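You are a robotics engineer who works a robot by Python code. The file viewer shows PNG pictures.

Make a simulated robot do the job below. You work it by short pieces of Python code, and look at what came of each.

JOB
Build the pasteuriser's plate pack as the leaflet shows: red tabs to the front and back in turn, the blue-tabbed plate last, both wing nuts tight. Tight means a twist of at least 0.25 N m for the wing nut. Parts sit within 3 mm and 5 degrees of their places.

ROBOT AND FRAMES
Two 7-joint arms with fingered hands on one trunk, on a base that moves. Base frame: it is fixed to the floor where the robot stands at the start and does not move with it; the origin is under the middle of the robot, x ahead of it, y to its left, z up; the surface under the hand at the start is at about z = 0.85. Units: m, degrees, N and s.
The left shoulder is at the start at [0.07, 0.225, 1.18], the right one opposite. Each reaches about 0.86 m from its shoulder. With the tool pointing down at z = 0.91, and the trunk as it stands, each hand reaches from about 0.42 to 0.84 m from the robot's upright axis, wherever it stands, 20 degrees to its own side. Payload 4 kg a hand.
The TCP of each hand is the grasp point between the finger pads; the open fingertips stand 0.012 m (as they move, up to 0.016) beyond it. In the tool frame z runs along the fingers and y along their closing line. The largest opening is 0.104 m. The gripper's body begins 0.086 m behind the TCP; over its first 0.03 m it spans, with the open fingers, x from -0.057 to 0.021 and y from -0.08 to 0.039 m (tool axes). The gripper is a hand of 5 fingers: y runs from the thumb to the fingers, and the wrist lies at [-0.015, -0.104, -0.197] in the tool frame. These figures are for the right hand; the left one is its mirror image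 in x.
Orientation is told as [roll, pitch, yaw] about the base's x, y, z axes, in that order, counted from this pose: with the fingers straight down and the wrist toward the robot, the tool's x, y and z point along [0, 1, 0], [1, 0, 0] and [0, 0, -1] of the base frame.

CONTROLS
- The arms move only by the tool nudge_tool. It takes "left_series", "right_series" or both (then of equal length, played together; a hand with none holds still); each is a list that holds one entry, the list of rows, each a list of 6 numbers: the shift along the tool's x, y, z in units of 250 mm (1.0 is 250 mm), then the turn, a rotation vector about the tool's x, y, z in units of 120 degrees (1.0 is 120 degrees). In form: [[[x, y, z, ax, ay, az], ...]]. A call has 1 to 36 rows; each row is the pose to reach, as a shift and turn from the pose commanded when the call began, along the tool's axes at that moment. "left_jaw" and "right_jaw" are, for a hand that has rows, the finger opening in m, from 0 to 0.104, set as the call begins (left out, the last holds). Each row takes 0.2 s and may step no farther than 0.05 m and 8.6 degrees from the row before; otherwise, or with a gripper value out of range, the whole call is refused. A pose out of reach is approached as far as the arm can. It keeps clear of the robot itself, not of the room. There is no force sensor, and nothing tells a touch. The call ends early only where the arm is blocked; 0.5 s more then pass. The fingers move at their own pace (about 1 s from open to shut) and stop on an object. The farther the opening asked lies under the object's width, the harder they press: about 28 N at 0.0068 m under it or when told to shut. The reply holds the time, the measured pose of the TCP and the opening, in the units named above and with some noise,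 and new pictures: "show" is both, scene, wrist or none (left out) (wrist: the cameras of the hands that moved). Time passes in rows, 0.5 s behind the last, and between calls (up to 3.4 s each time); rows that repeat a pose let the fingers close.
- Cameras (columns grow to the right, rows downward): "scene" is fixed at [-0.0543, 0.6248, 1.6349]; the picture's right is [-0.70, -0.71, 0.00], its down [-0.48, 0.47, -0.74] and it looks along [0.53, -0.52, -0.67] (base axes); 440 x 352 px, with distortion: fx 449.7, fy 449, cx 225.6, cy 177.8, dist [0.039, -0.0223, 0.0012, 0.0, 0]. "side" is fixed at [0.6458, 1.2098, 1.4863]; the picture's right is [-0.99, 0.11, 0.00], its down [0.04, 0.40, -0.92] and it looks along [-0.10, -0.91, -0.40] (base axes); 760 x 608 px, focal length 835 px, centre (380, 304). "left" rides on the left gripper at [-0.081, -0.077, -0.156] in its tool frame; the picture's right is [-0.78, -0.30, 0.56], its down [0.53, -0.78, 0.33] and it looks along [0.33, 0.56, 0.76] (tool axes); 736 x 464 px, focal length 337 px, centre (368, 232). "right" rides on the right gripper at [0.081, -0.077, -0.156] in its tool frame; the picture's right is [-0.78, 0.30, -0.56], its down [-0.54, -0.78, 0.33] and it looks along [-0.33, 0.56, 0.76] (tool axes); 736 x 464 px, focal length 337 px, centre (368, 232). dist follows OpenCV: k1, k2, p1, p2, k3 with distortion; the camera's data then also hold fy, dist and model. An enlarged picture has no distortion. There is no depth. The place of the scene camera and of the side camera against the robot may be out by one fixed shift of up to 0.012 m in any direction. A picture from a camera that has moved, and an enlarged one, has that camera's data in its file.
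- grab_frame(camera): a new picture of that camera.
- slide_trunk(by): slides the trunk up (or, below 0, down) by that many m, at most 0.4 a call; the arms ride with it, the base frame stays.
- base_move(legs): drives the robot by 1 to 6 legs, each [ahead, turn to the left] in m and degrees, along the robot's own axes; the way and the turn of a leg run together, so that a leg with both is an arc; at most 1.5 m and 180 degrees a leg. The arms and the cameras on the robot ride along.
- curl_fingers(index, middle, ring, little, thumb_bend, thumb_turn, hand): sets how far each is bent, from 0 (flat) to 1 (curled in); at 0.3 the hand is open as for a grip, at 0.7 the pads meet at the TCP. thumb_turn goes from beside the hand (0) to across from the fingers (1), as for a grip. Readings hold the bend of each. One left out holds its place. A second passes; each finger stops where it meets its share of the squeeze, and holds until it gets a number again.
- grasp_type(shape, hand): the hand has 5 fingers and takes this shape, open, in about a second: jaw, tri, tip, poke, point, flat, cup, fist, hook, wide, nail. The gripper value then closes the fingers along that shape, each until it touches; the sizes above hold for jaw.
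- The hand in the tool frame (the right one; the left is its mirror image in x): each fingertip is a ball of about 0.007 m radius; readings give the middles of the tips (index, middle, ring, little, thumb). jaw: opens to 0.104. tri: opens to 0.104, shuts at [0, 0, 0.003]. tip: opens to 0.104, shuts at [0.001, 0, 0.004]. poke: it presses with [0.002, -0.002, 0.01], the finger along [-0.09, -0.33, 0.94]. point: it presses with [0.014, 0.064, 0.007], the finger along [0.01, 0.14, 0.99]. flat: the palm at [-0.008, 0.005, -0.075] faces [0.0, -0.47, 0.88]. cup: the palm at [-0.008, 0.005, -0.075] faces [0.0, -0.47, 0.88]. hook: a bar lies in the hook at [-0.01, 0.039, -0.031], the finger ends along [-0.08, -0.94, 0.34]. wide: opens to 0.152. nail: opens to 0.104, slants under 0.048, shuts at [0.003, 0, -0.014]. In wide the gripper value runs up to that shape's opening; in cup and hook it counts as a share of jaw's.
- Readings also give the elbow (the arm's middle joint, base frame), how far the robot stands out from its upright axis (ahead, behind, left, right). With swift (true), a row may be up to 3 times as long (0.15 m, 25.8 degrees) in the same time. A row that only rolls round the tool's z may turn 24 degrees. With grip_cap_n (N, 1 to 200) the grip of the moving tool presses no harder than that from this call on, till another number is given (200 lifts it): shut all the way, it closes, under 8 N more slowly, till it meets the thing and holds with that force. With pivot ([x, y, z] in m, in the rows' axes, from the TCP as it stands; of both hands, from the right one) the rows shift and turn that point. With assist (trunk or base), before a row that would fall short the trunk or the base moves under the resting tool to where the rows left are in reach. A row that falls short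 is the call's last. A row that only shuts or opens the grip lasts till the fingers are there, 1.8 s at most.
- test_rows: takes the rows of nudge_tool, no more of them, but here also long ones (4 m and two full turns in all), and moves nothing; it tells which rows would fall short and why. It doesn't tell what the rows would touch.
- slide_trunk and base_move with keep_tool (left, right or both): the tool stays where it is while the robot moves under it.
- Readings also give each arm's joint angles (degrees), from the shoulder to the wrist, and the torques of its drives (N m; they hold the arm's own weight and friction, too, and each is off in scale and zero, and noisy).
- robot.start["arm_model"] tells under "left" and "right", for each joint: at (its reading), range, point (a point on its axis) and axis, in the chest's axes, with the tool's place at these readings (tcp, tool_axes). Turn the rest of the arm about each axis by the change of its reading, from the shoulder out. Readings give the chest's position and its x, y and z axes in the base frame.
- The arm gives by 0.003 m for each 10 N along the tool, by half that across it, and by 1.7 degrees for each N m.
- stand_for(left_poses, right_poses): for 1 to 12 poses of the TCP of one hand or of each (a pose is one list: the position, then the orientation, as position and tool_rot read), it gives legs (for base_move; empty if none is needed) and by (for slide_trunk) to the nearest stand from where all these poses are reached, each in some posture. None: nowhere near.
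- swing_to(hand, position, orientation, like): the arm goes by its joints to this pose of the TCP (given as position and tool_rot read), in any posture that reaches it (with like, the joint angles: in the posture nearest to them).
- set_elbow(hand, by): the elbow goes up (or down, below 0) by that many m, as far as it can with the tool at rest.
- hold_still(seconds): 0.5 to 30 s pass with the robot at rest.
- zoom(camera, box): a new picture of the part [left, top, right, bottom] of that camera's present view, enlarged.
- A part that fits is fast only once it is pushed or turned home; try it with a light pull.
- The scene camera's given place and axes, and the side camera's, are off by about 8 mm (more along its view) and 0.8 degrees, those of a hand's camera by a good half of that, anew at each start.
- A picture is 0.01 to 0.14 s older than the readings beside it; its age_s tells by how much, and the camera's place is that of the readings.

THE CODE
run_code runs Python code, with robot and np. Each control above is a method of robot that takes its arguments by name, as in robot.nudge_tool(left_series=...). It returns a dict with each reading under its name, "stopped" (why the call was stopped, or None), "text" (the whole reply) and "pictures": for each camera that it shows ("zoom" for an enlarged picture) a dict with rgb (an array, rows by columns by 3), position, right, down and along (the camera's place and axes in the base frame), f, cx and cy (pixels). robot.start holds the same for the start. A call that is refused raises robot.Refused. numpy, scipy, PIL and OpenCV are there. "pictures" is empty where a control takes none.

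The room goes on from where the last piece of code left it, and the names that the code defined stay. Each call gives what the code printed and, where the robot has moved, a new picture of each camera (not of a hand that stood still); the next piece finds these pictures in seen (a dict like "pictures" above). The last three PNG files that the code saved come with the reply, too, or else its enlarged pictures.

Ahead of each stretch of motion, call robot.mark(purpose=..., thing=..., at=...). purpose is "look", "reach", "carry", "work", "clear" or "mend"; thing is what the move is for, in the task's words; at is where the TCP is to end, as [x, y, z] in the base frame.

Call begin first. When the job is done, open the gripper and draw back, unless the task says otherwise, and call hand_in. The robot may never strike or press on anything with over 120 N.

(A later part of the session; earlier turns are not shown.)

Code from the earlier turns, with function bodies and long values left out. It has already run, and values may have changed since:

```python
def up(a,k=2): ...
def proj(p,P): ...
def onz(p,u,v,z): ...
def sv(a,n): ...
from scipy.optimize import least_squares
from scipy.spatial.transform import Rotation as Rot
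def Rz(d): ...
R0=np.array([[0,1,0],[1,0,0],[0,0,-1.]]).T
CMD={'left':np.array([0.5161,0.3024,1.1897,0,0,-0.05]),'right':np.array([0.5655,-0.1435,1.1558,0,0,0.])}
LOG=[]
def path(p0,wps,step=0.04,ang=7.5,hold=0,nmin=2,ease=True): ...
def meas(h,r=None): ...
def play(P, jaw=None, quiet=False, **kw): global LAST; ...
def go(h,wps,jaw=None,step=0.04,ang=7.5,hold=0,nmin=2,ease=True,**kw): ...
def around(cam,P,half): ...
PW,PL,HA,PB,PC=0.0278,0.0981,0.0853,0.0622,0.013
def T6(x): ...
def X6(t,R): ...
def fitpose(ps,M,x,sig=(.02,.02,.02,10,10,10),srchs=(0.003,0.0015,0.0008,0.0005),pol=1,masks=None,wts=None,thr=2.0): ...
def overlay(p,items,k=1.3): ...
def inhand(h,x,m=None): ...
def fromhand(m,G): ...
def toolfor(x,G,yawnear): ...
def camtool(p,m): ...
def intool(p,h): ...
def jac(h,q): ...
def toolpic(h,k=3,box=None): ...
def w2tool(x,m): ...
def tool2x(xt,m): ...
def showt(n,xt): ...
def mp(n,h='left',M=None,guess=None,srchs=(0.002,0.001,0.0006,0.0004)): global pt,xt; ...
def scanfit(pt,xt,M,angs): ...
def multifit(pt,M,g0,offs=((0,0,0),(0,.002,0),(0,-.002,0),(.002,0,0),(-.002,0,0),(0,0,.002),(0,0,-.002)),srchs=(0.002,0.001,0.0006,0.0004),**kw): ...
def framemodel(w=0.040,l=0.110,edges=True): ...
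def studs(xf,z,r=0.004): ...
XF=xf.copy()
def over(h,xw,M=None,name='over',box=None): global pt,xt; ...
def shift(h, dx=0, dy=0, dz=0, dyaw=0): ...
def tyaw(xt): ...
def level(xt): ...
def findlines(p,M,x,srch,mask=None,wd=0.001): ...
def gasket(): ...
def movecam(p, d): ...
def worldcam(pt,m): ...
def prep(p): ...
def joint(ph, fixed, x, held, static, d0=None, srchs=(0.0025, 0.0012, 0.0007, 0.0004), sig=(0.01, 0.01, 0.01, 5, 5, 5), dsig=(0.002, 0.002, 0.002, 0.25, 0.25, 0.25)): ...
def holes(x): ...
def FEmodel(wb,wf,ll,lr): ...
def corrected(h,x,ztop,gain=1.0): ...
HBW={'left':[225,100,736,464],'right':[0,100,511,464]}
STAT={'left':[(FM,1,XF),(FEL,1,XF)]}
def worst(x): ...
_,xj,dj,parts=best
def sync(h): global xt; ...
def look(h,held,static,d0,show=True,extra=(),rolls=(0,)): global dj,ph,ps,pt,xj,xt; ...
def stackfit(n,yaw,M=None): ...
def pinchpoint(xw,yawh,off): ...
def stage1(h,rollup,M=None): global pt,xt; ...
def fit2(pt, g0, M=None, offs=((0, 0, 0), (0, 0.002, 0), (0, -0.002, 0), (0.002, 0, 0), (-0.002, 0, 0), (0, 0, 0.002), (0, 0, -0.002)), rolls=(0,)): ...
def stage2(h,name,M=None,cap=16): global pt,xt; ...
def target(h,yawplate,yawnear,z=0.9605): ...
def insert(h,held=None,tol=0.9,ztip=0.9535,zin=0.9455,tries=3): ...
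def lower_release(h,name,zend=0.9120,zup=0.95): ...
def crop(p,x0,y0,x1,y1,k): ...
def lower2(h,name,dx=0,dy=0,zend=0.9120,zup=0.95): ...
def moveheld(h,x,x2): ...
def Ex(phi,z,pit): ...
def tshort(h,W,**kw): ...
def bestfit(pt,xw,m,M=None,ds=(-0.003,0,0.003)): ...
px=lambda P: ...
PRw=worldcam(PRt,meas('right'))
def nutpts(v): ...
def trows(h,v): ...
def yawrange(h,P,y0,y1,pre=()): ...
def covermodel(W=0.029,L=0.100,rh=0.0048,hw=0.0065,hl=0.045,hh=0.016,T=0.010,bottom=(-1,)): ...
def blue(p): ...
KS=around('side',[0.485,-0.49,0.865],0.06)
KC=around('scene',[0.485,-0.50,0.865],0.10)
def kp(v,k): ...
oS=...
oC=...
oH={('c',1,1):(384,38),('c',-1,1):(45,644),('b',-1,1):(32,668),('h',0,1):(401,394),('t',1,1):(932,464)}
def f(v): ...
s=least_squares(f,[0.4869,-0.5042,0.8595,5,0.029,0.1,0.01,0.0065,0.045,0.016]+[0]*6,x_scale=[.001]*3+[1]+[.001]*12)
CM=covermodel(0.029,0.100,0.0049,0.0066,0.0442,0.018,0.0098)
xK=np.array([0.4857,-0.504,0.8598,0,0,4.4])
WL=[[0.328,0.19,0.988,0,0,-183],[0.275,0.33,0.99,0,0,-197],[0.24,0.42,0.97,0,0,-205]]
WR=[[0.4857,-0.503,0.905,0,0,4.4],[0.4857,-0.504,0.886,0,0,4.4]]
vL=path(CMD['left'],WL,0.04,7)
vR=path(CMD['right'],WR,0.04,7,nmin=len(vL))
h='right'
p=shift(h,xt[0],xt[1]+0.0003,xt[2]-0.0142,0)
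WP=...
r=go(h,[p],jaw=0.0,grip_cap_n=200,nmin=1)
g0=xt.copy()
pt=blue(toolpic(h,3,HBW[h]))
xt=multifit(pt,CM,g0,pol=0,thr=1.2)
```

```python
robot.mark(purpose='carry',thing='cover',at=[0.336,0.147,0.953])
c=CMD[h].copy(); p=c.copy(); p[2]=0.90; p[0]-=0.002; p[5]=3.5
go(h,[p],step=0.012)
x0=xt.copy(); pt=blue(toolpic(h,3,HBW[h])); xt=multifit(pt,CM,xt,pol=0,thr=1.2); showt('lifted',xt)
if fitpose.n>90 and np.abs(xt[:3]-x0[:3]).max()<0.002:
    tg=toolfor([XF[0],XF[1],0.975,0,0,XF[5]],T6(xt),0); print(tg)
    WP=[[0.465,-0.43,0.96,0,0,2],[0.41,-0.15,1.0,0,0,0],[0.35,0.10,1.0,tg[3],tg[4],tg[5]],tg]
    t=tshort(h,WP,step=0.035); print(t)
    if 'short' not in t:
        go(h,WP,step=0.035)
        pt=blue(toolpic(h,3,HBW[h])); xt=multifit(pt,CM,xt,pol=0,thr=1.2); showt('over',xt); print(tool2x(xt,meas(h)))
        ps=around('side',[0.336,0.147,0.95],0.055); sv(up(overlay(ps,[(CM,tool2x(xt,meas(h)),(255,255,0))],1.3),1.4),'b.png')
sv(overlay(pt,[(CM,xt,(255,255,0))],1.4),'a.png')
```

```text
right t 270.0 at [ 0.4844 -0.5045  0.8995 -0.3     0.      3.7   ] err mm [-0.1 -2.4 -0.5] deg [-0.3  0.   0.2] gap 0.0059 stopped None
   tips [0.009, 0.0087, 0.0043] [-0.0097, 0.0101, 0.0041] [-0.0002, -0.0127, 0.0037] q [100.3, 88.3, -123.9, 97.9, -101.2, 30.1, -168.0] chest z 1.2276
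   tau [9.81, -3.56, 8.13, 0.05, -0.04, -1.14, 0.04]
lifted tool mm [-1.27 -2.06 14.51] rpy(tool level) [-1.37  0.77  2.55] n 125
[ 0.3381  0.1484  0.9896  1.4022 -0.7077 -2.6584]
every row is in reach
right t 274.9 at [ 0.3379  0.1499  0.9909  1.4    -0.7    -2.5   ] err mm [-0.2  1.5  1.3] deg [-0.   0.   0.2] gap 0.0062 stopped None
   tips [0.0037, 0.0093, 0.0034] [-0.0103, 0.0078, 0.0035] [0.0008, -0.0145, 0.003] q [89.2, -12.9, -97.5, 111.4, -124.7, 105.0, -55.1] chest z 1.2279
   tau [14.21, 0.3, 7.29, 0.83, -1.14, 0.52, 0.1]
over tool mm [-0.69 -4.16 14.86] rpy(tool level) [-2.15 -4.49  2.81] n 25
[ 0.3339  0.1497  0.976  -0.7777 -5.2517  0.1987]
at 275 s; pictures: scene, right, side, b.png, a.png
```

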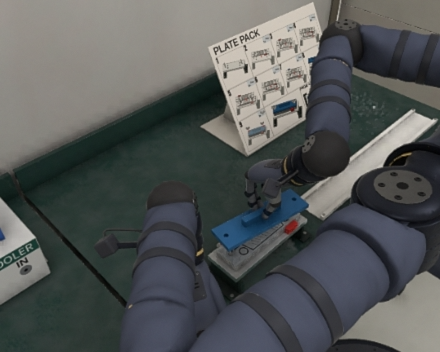

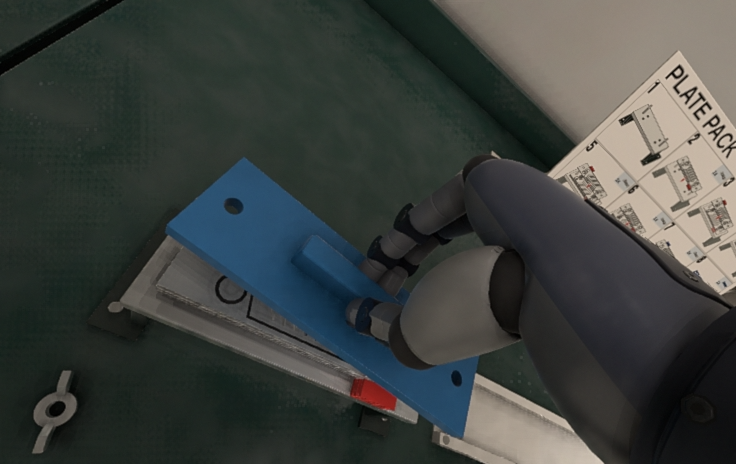

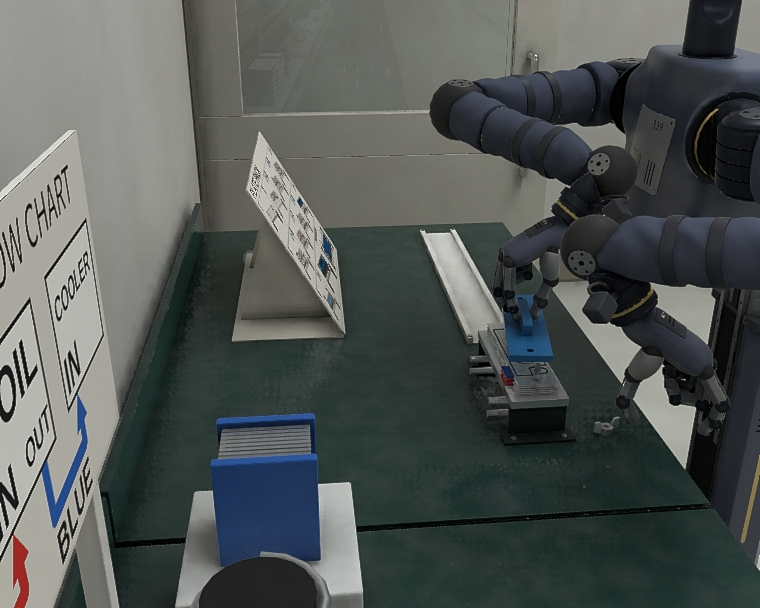

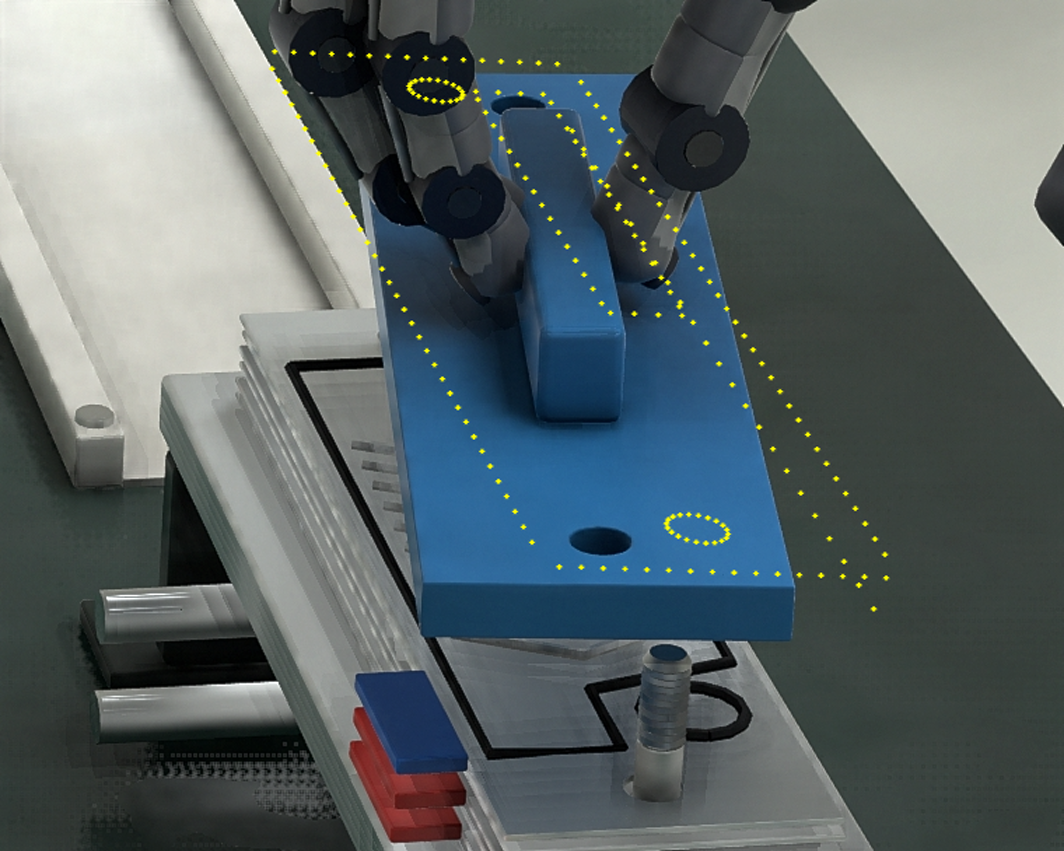

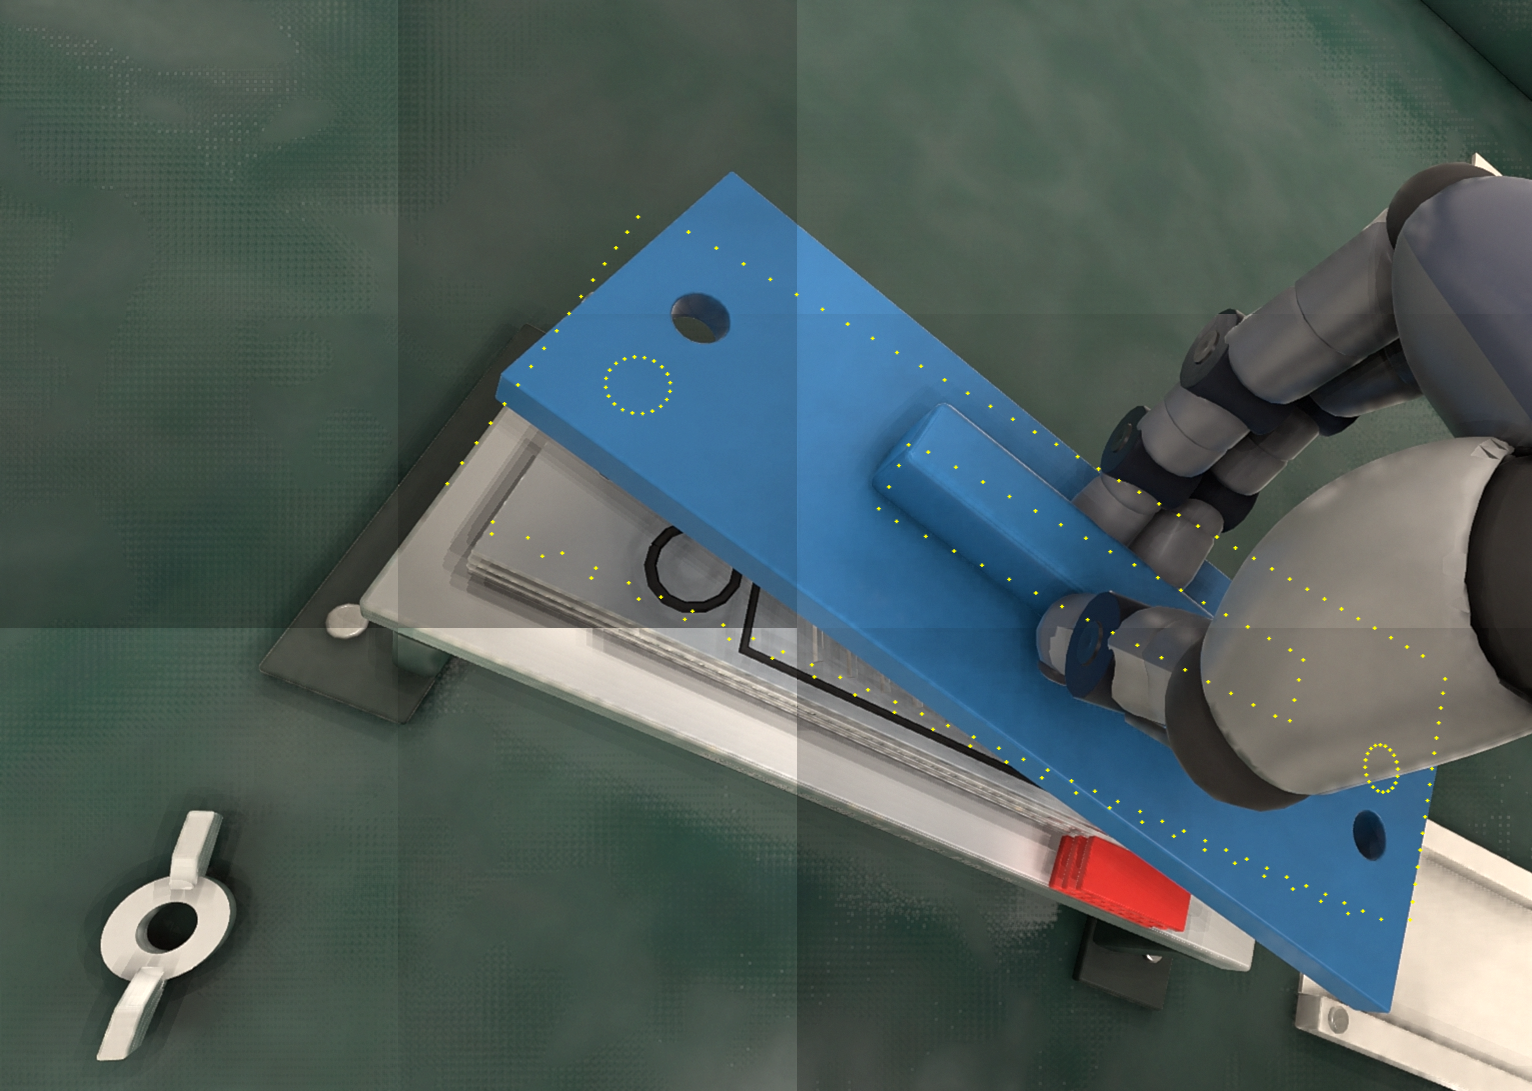

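```python
def cfit(pt,x0,yaws=(0,),rolls=(0,)):
    best=None; t,R=T6(x0)
    for yw in yaws:
      for rl in rolls:
        y=fitpose([pt],CM,X6(t,R@Rot.from_euler('xyz',[rl,0,yw],degrees=True).as_matrix()),pol=0,thr=1.2,srchs=(0.003,0.0015,0.0008,0.0004))
        if best is None or fitpose.n>best[0]: best=(fitpose.n,y)
    fitpose.n=best[0]; return best[1]
g=X6([-0.001,-0.002,0.0145],R0.T)
x1=cfit(pt,g,yaws=(-5,-7,-9,-11,-13),rolls=(-2,0)); showt('before',x1); print(tool2x(x1,meas(h)))
pt=blue(toolpic(h,3,HBW[h])); xt=cfit(pt,x1,yaws=(-2,0,2)); showt('now',xt); print(tool2x(xt,meas(h)))
sv(overlay(pt,[(CM,xt,(255,255,0))],1.4),'a.png')
```

```text
before tool mm [-1.54 -2.92 15.44] rpy(tool level) [-2.08  1.79 -7.91] n 130
[  0.3351   0.1489   0.9754  -0.5935   1.2896 -10.3567]
now tool mm [-1.54 -2.92 15.44] rpy(tool level) [-2.08  1.78 -7.91] n 131
[  0.3351   0.1489   0.9754  -0.5958   1.2789 -10.3575]
at 275 s; pictures: a.png
```

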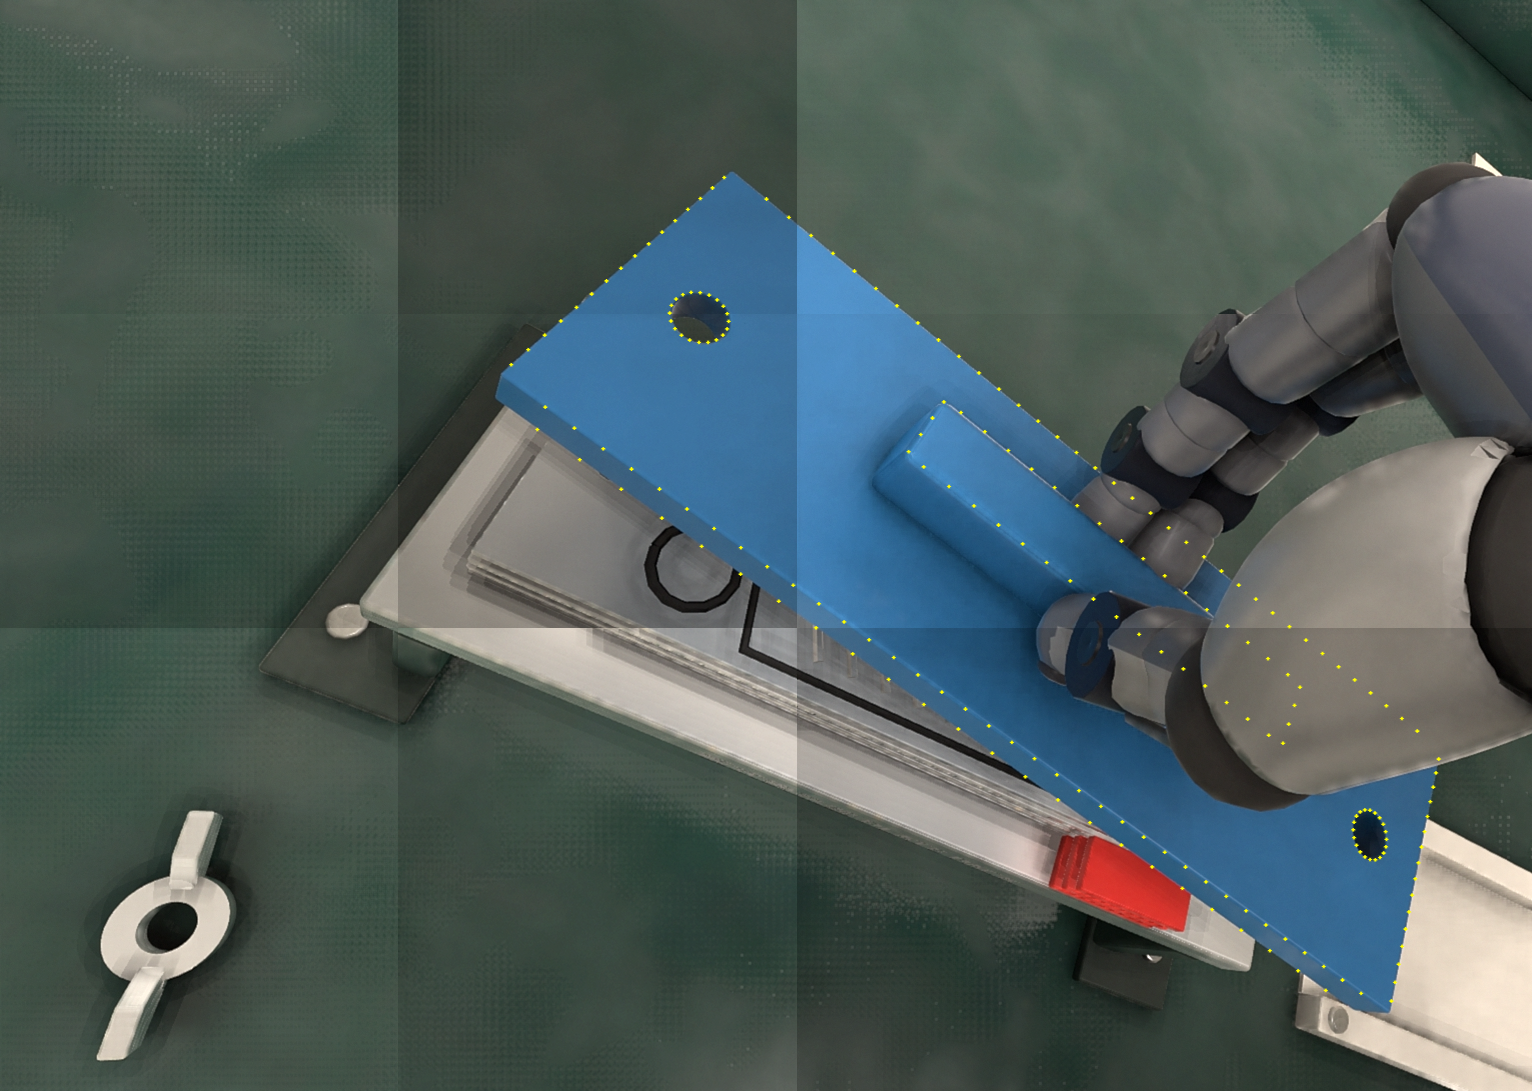

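```python
STAT['right']=STAT['left']; HELDC=[(CM,0)]
look('right',HELDC,STAT['right'],np.zeros(6))
```

```text
pose [  0.334    0.1498   0.9733  -0.4222   1.5392 -10.1081] cam [-0.001   0.0012 -0.0024 -0.1725 -0.0675  0.0771] [105, 102, 30] 
 holes [array([12.66,  0.85, 21.77]), array([-16.96,   3.49,  23.03])]
 in hand tool mm [-1.67 -3.07 15.1 ] rpy(tool level) [-1.75  2.14 -7.74] n 237
at 275 s; pictures: a.png, b.png
```

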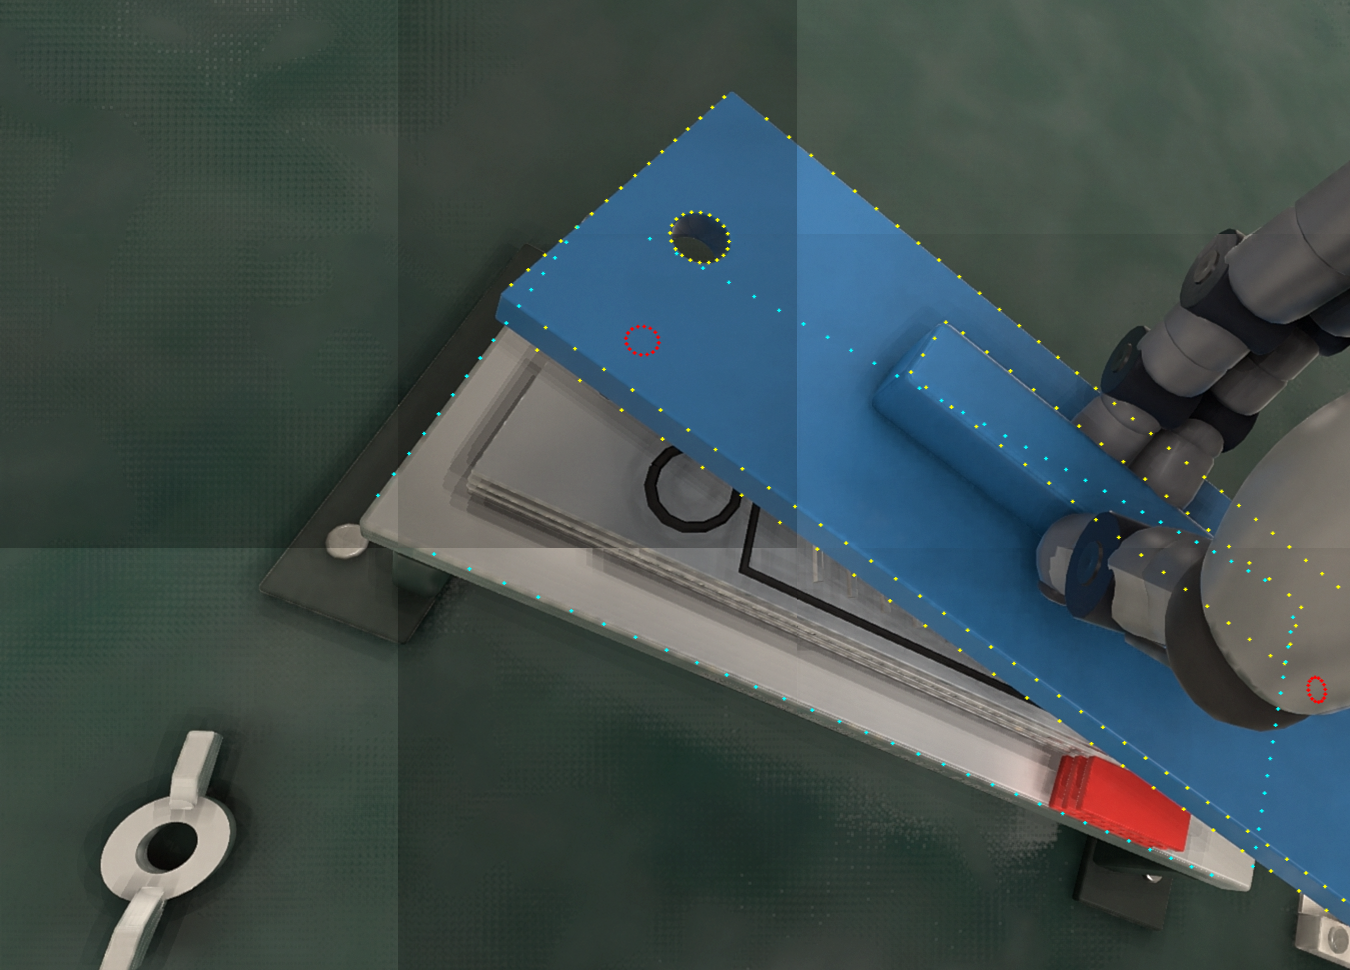

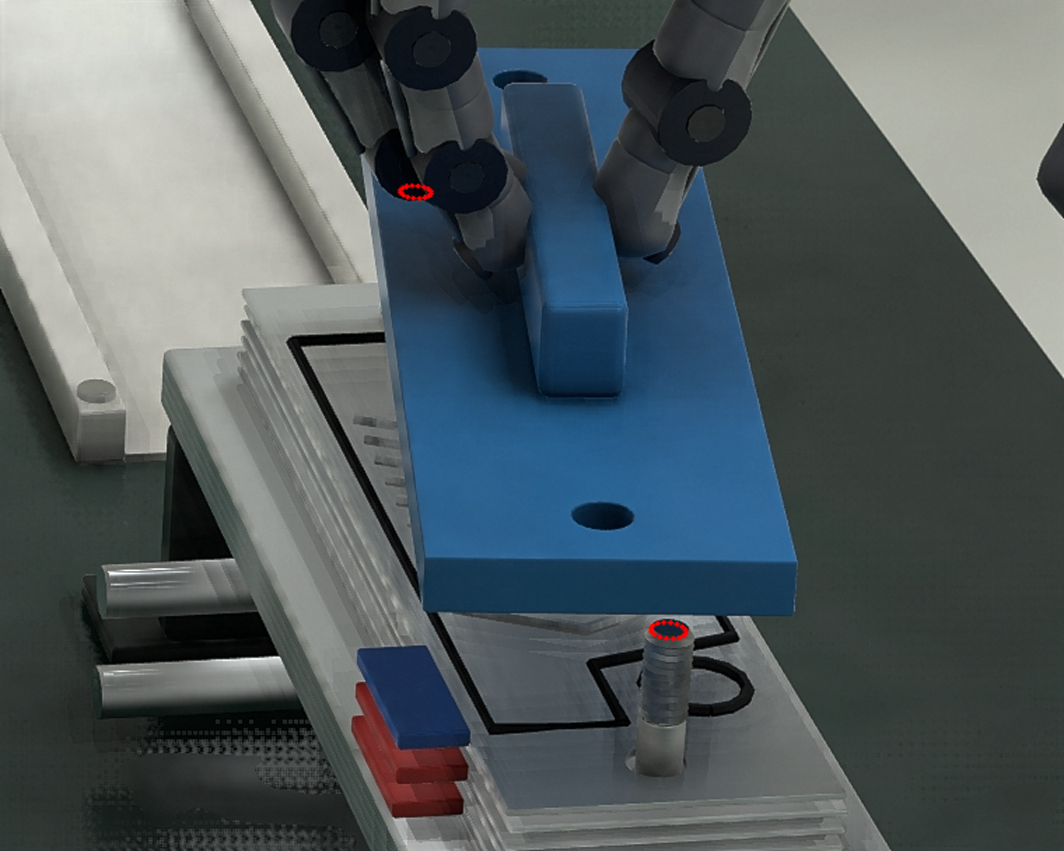

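```python
def lookc():
    global xt
    p_=blue(toolpic(h,3,HBW[h])); xt=cfit(p_,xt,yaws=(0,-2,2,-4,4)); showt('hand only',xt)
    look('right',HELDC,STAT['right'],dj)
p=corrected(h,xj,0.9640); print(p, tshort(h,[p,p-[0,0,0.027,0,0,0]],step=0.005))
go(h,[p],step=0.004,ang=3)
lookc()
```

```text
[ 0.3397  0.1468  0.9803  1.6215 -2.2886  7.3429] every row is in reach
right t 276.5 at [ 0.339   0.1472  0.9803  1.5    -2.      7.2   ] err mm [-0.7  0.4 -0. ] deg [-0.1  0.3 -0.1] gap 0.0062 stopped None
   tips [0.0015, 0.0095, 0.0035] [-0.0083, 0.0113, 0.0034] [-0.004, -0.0133, 0.0023] q [83.3, -9.0, -96.8, 115.1, -134.3, 103.8, -65.8] chest z 1.2282
   tau [15.25, -1.74, 7.84, 1.21, -1.16, 0.35, 0.11]
hand only tool mm [-0.93 -1.49 17.45] rpy(tool level) [-4.72  2.9  -7.13] n 30
pose [ 0.3376  0.1477  0.9609 -2.9294  0.5444 -0.1794] cam [-0.0006  0.0005 -0.0024  0.8644 -0.3978 -0.0722] [22, 27, 40] 
 holes [array([1.51, 0.03, 5.65]), array([ 1.35,  0.25, 14.37])]
 in hand tool mm [-0.75 -1.59 16.42] rpy(tool level) [-5.54  2.73 -7.4 ] n 89
at 277 s; pictures: scene, right, side, a.png, b.png
```

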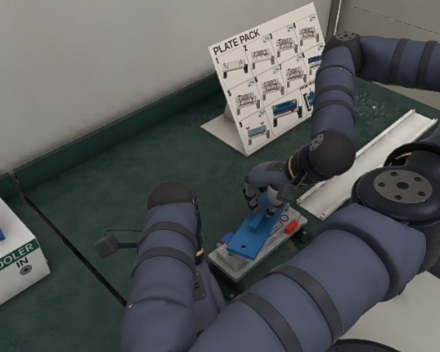

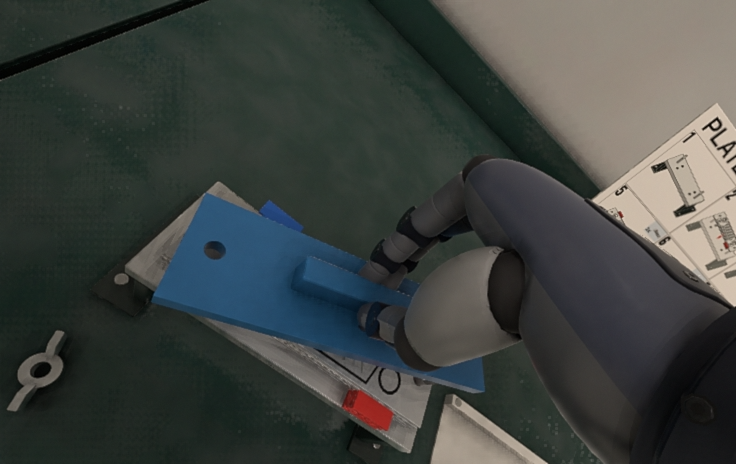

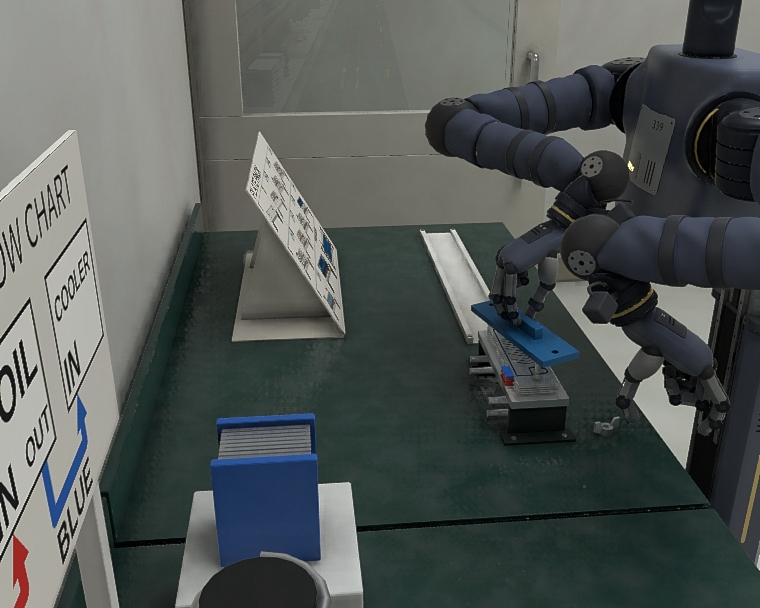

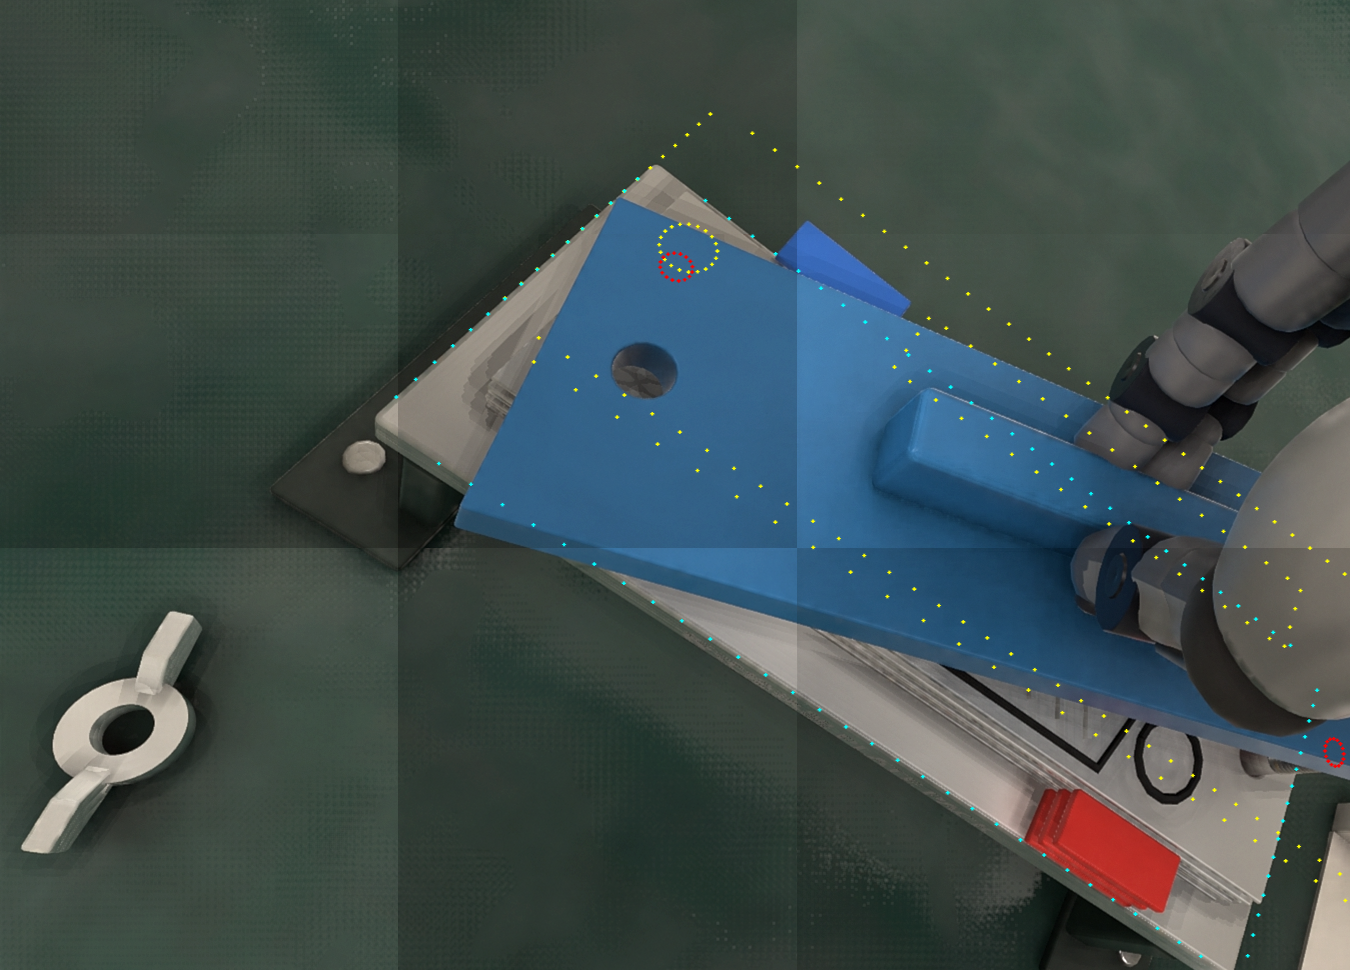

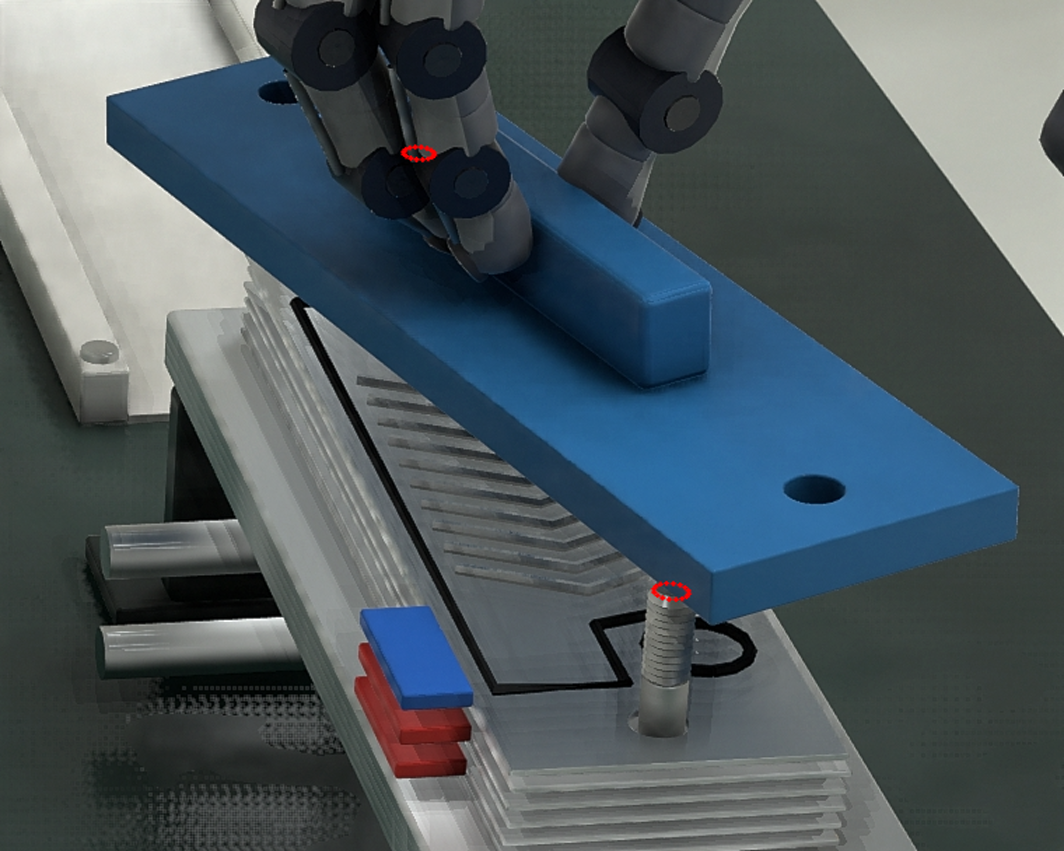

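```python
def cseed(pt):
    # seed from the dark hole and the blue area's long axis, on the plane of the cover's top in the tool frame
    rgb=pt['rgb'].astype(int); m=((rgb[:,:,2]-rgb[:,:,0]>28)&(rgb[:,:,2]>rgb[:,:,1]+12))
    best=None
    for yw in range(-20,21,2):
        x=X6([-0.001,-0.002,0.0152],R0.T@Rz(yw)); t,R=T6(x)
        P=np.array([[a,b,0] for a in(-.024,-.012,0,.012,.024) for b in np.linspace(0.0,0.095,8)])@R.T+t
        u=proj(pt,P).astype(int); ok=(u[:,0]>=0)&(u[:,1]>=0)&(u[:,0]<m.shape[1])&(u[:,1]<m.shape[0])
        s=m[u[ok,1],u[ok,0]].sum()
        if best is None or s>best[0]: best=(s,[yw])
        elif s==best[0]: best[1].append(yw)
    return np.mean(best[1])
def cnow():
    global xt,pt
    pt=blue(toolpic(h,3,HBW[h])); yw=cseed(pt)
    xt=cfit(pt,X6([-0.001,-0.002,0.0152],R0.T@Rz(yw)),yaws=(0,-2,2,-4,4),rolls=(-3,0)); showt('seed %.0f'%yw,xt)
cnow(); print(tool2x(xt,meas(h))); sv(overlay(pt,[(CM,xt,(255,255,0))],1.4),'a.png')
for r in LOG[-5:]: print(r['time'],r['right_bend'],r['right_fingertips'][0],r['right_fingertips'][1],r['right_fingertips'][4])
```

```text
seed 10 tool mm [-1.74 -3.69 14.77] rpy(tool level) [-3.66  5.41  9.04] n 75
[ 0.336   0.1455  0.9654 -2.4923  3.2021 16.3579]
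266.9 [0.57, 0.57, 0.95, 0.96, 0.57, 1.0] [0.0082, 0.0238, 0.0034] [-0.0089, 0.0241, 0.0042] [0.0002, -0.0249, 0.0024]
268.6 [0.67, 0.68, 0.98, 0.99, 0.65, 1.0] [0.009, 0.0091, 0.0035] [-0.0043, 0.0101, 0.0034] [0.0002, -0.013, 0.0027]
270.0 [0.68, 0.68, 1.0, 1.0, 0.65, 1.0] [0.009, 0.0087, 0.0043] [-0.0097, 0.0101, 0.0041] [-0.0002, -0.0127, 0.0037]
274.9 [0.67, 0.7, 1.0, 1.0, 0.65, 1.0] [0.0037, 0.0093, 0.0034] [-0.0103, 0.0078, 0.0035] [0.0008, -0.0145, 0.003]
276.5 [0.68, 0.68, 1.0, 1.0, 0.65, 1.0] [0.0015, 0.0095, 0.0035] [-0.0083, 0.0113, 0.0034] [-0.004, -0.0133, 0.0023]
at 277 s; pictures: a.png
```

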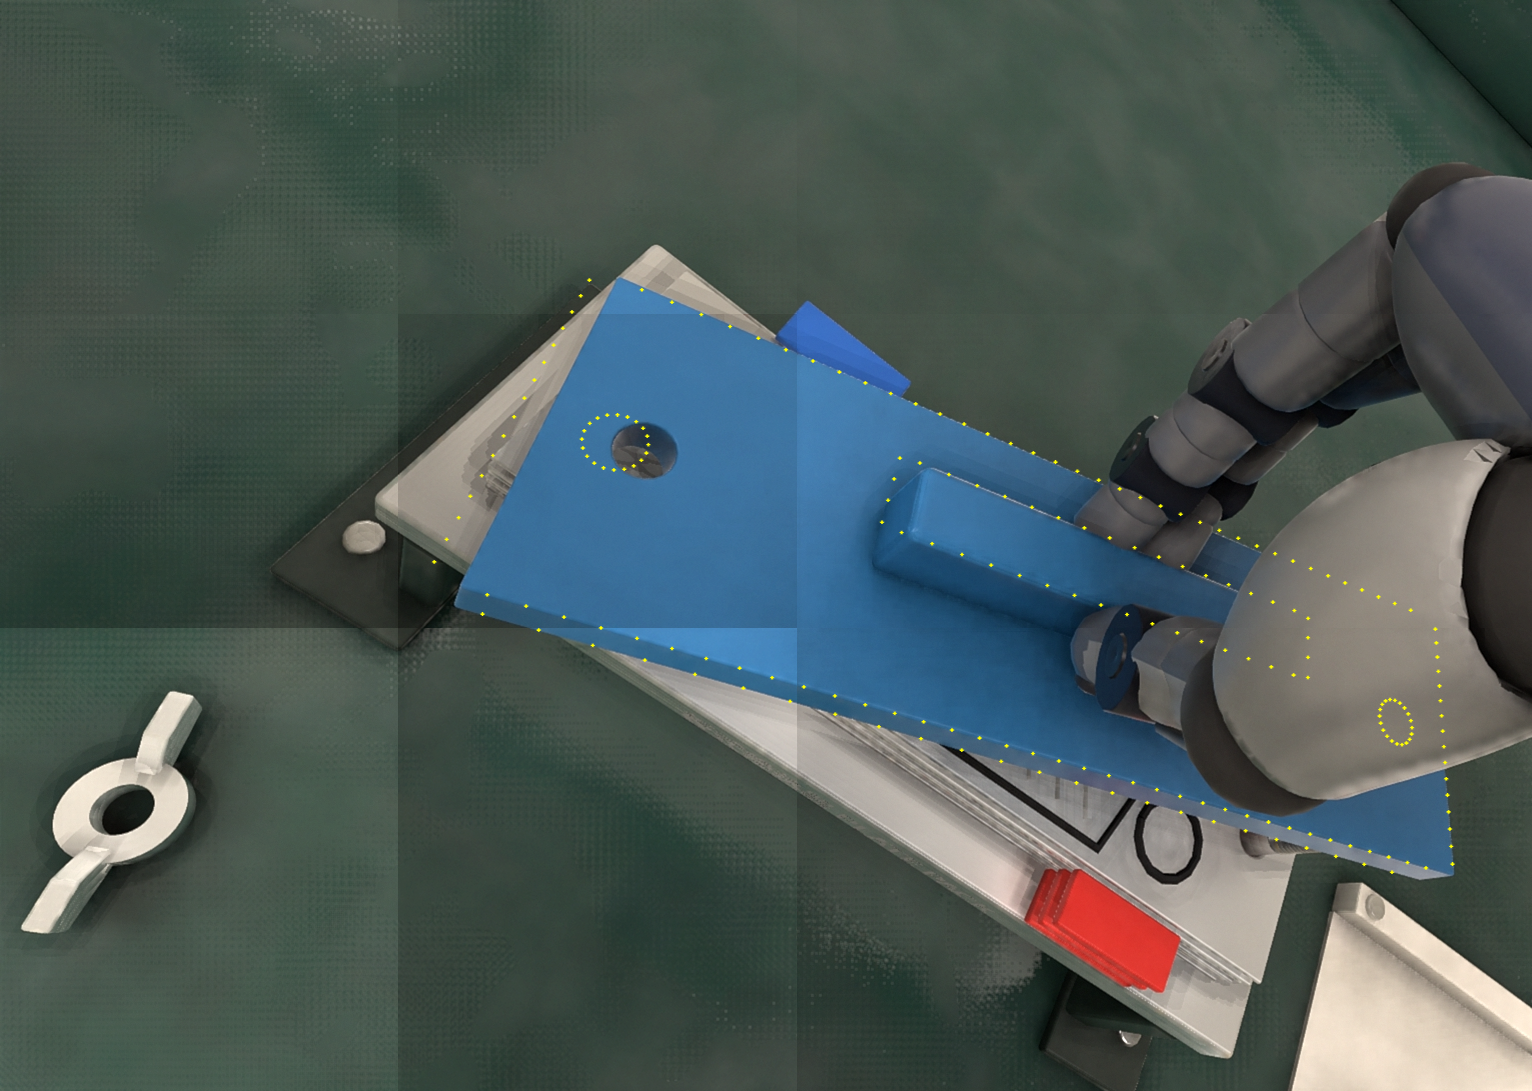

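```python
def cnow():
    global xt,pt
    pt=blue(toolpic(h,3,HBW[h])); yw=cseed(pt); best=None
    for dx in (-0.009,-0.005,-0.001,0.003):
        y=cfit(pt,X6([dx,-0.002,0.0152],R0.T@Rz(yw)),yaws=(0,-2.5,2.5),rolls=(-2,))
        if best is None or fitpose.n>best[0]: best=(fitpose.n,y)
    xt=cfit(pt,best[1],rolls=(0,-1,1)); showt('seed %.0f'%yw,xt)
cnow(); print(tool2x(xt,meas(h)))
look('right',HELDC,STAT['right'],np.array([-0.001,0.001,-0.0024,0,0,0]))
```

```text
seed 10 tool mm [-6.06 -2.8  15.45] rpy(tool level) [-1.84  5.69  9.56] n 112
[ 0.3375  0.1413  0.9646 -0.6888  3.4658 16.8748]
pose [ 0.3363  0.143   0.9638 -0.1193  3.531  17.057 ] cam [-0.0012  0.0014 -0.0008  0.1488 -0.3871 -0.0306] [76, 90, 39] 
 holes [array([-25.08,  -8.38,  12.68]), array([25.27, -0.87, 13.04])]
 in hand tool mm [-5.89 -2.93 15.3 ] rpy(tool level) [-1.29  6.17  9.76] n 205
at 277 s; pictures: a.png, b.png
```

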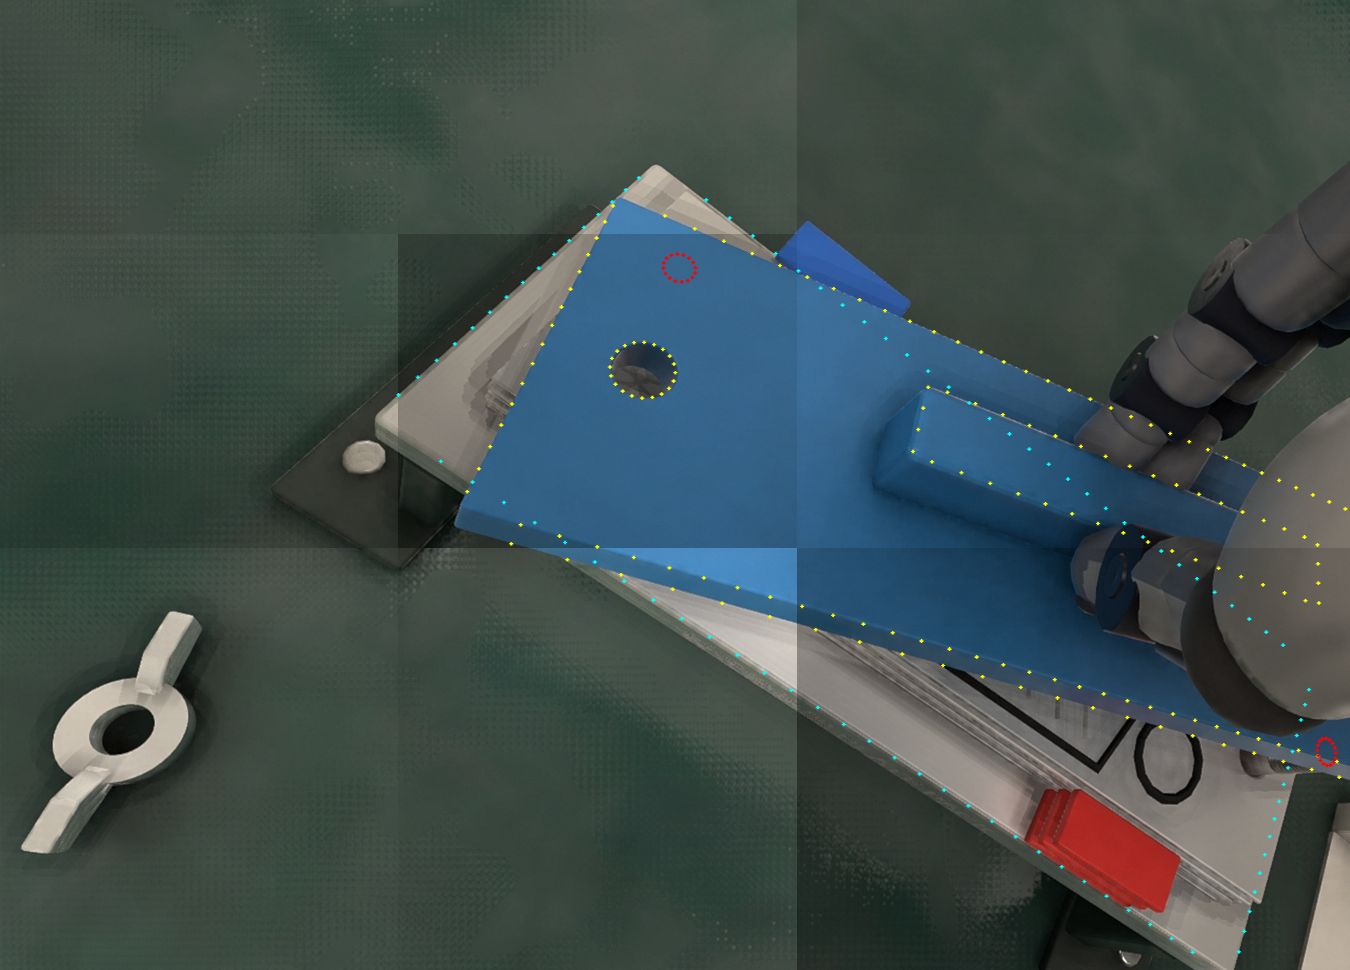

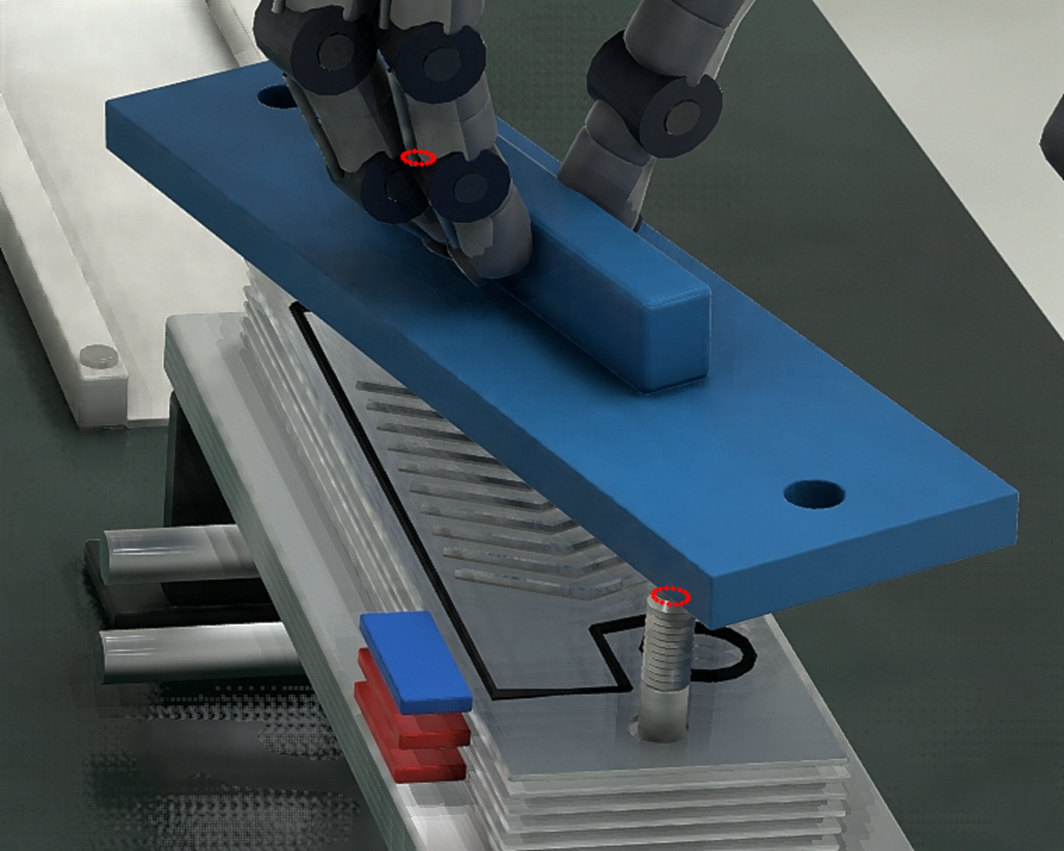

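```python
c=CMD[h].copy(); p1=c.copy(); p1[2]+=0.003; p2=p1.copy(); p2[1]+=0.003; p2[5]=0; p2[4]=-3; p2[3]=1.5
r=go(h,[p1,p2],jaw=0.0093,step=0.003,ang=2,hold=2); print(r['right_bend'])
cnow(); print(tool2x(xt,meas(h)))
look('right',HELDC,STAT['right'],dj)
```

```text
right t 278.8 at [ 0.3407  0.1492  0.987   1.9    -3.3     0.1   ] err mm [ 1.  -0.6  3.7] deg [ 0.4 -0.3  0.1] gap 0.0099 stopped None
   tips [0.007, 0.005, 0.0023] [-0.009, 0.0134, 0.0041] [-0.0027, -0.0105, 0.0019] q [83.0, -12.0, -96.0, 112.5, -133.3, 109.2, -60.2] chest z 1.2308
   tau [11.5, -2.89, 5.07, 1.18, -0.18, -0.52, -0.04]
[0.71, 0.65, 1.0, 1.0, 0.66, 1.0]
seed 16 tool mm [-1.77 -4.3   9.64] rpy(tool level) [ 0.35 -6.92 17.25] n 55
[  0.337    0.1477   0.9771   1.1969 -10.636   17.2761]
pose [  0.3371   0.1489   0.9752   1.6628 -10.2745  17.5003] cam [-0.0005  0.0009 -0.0008  0.5921  0.3713 -0.0373] [30, 17, 39] 
 holes [array([-25.28,  -2.77,  26.75]), array([27.13,  5.46, 21.89])]
 in hand tool mm [-1.79 -3.58 10.7 ] rpy(tool level) [ 0.15 -6.73 17.63] n 86
at 279 s; pictures: scene, right, side, a.png, b.png
```

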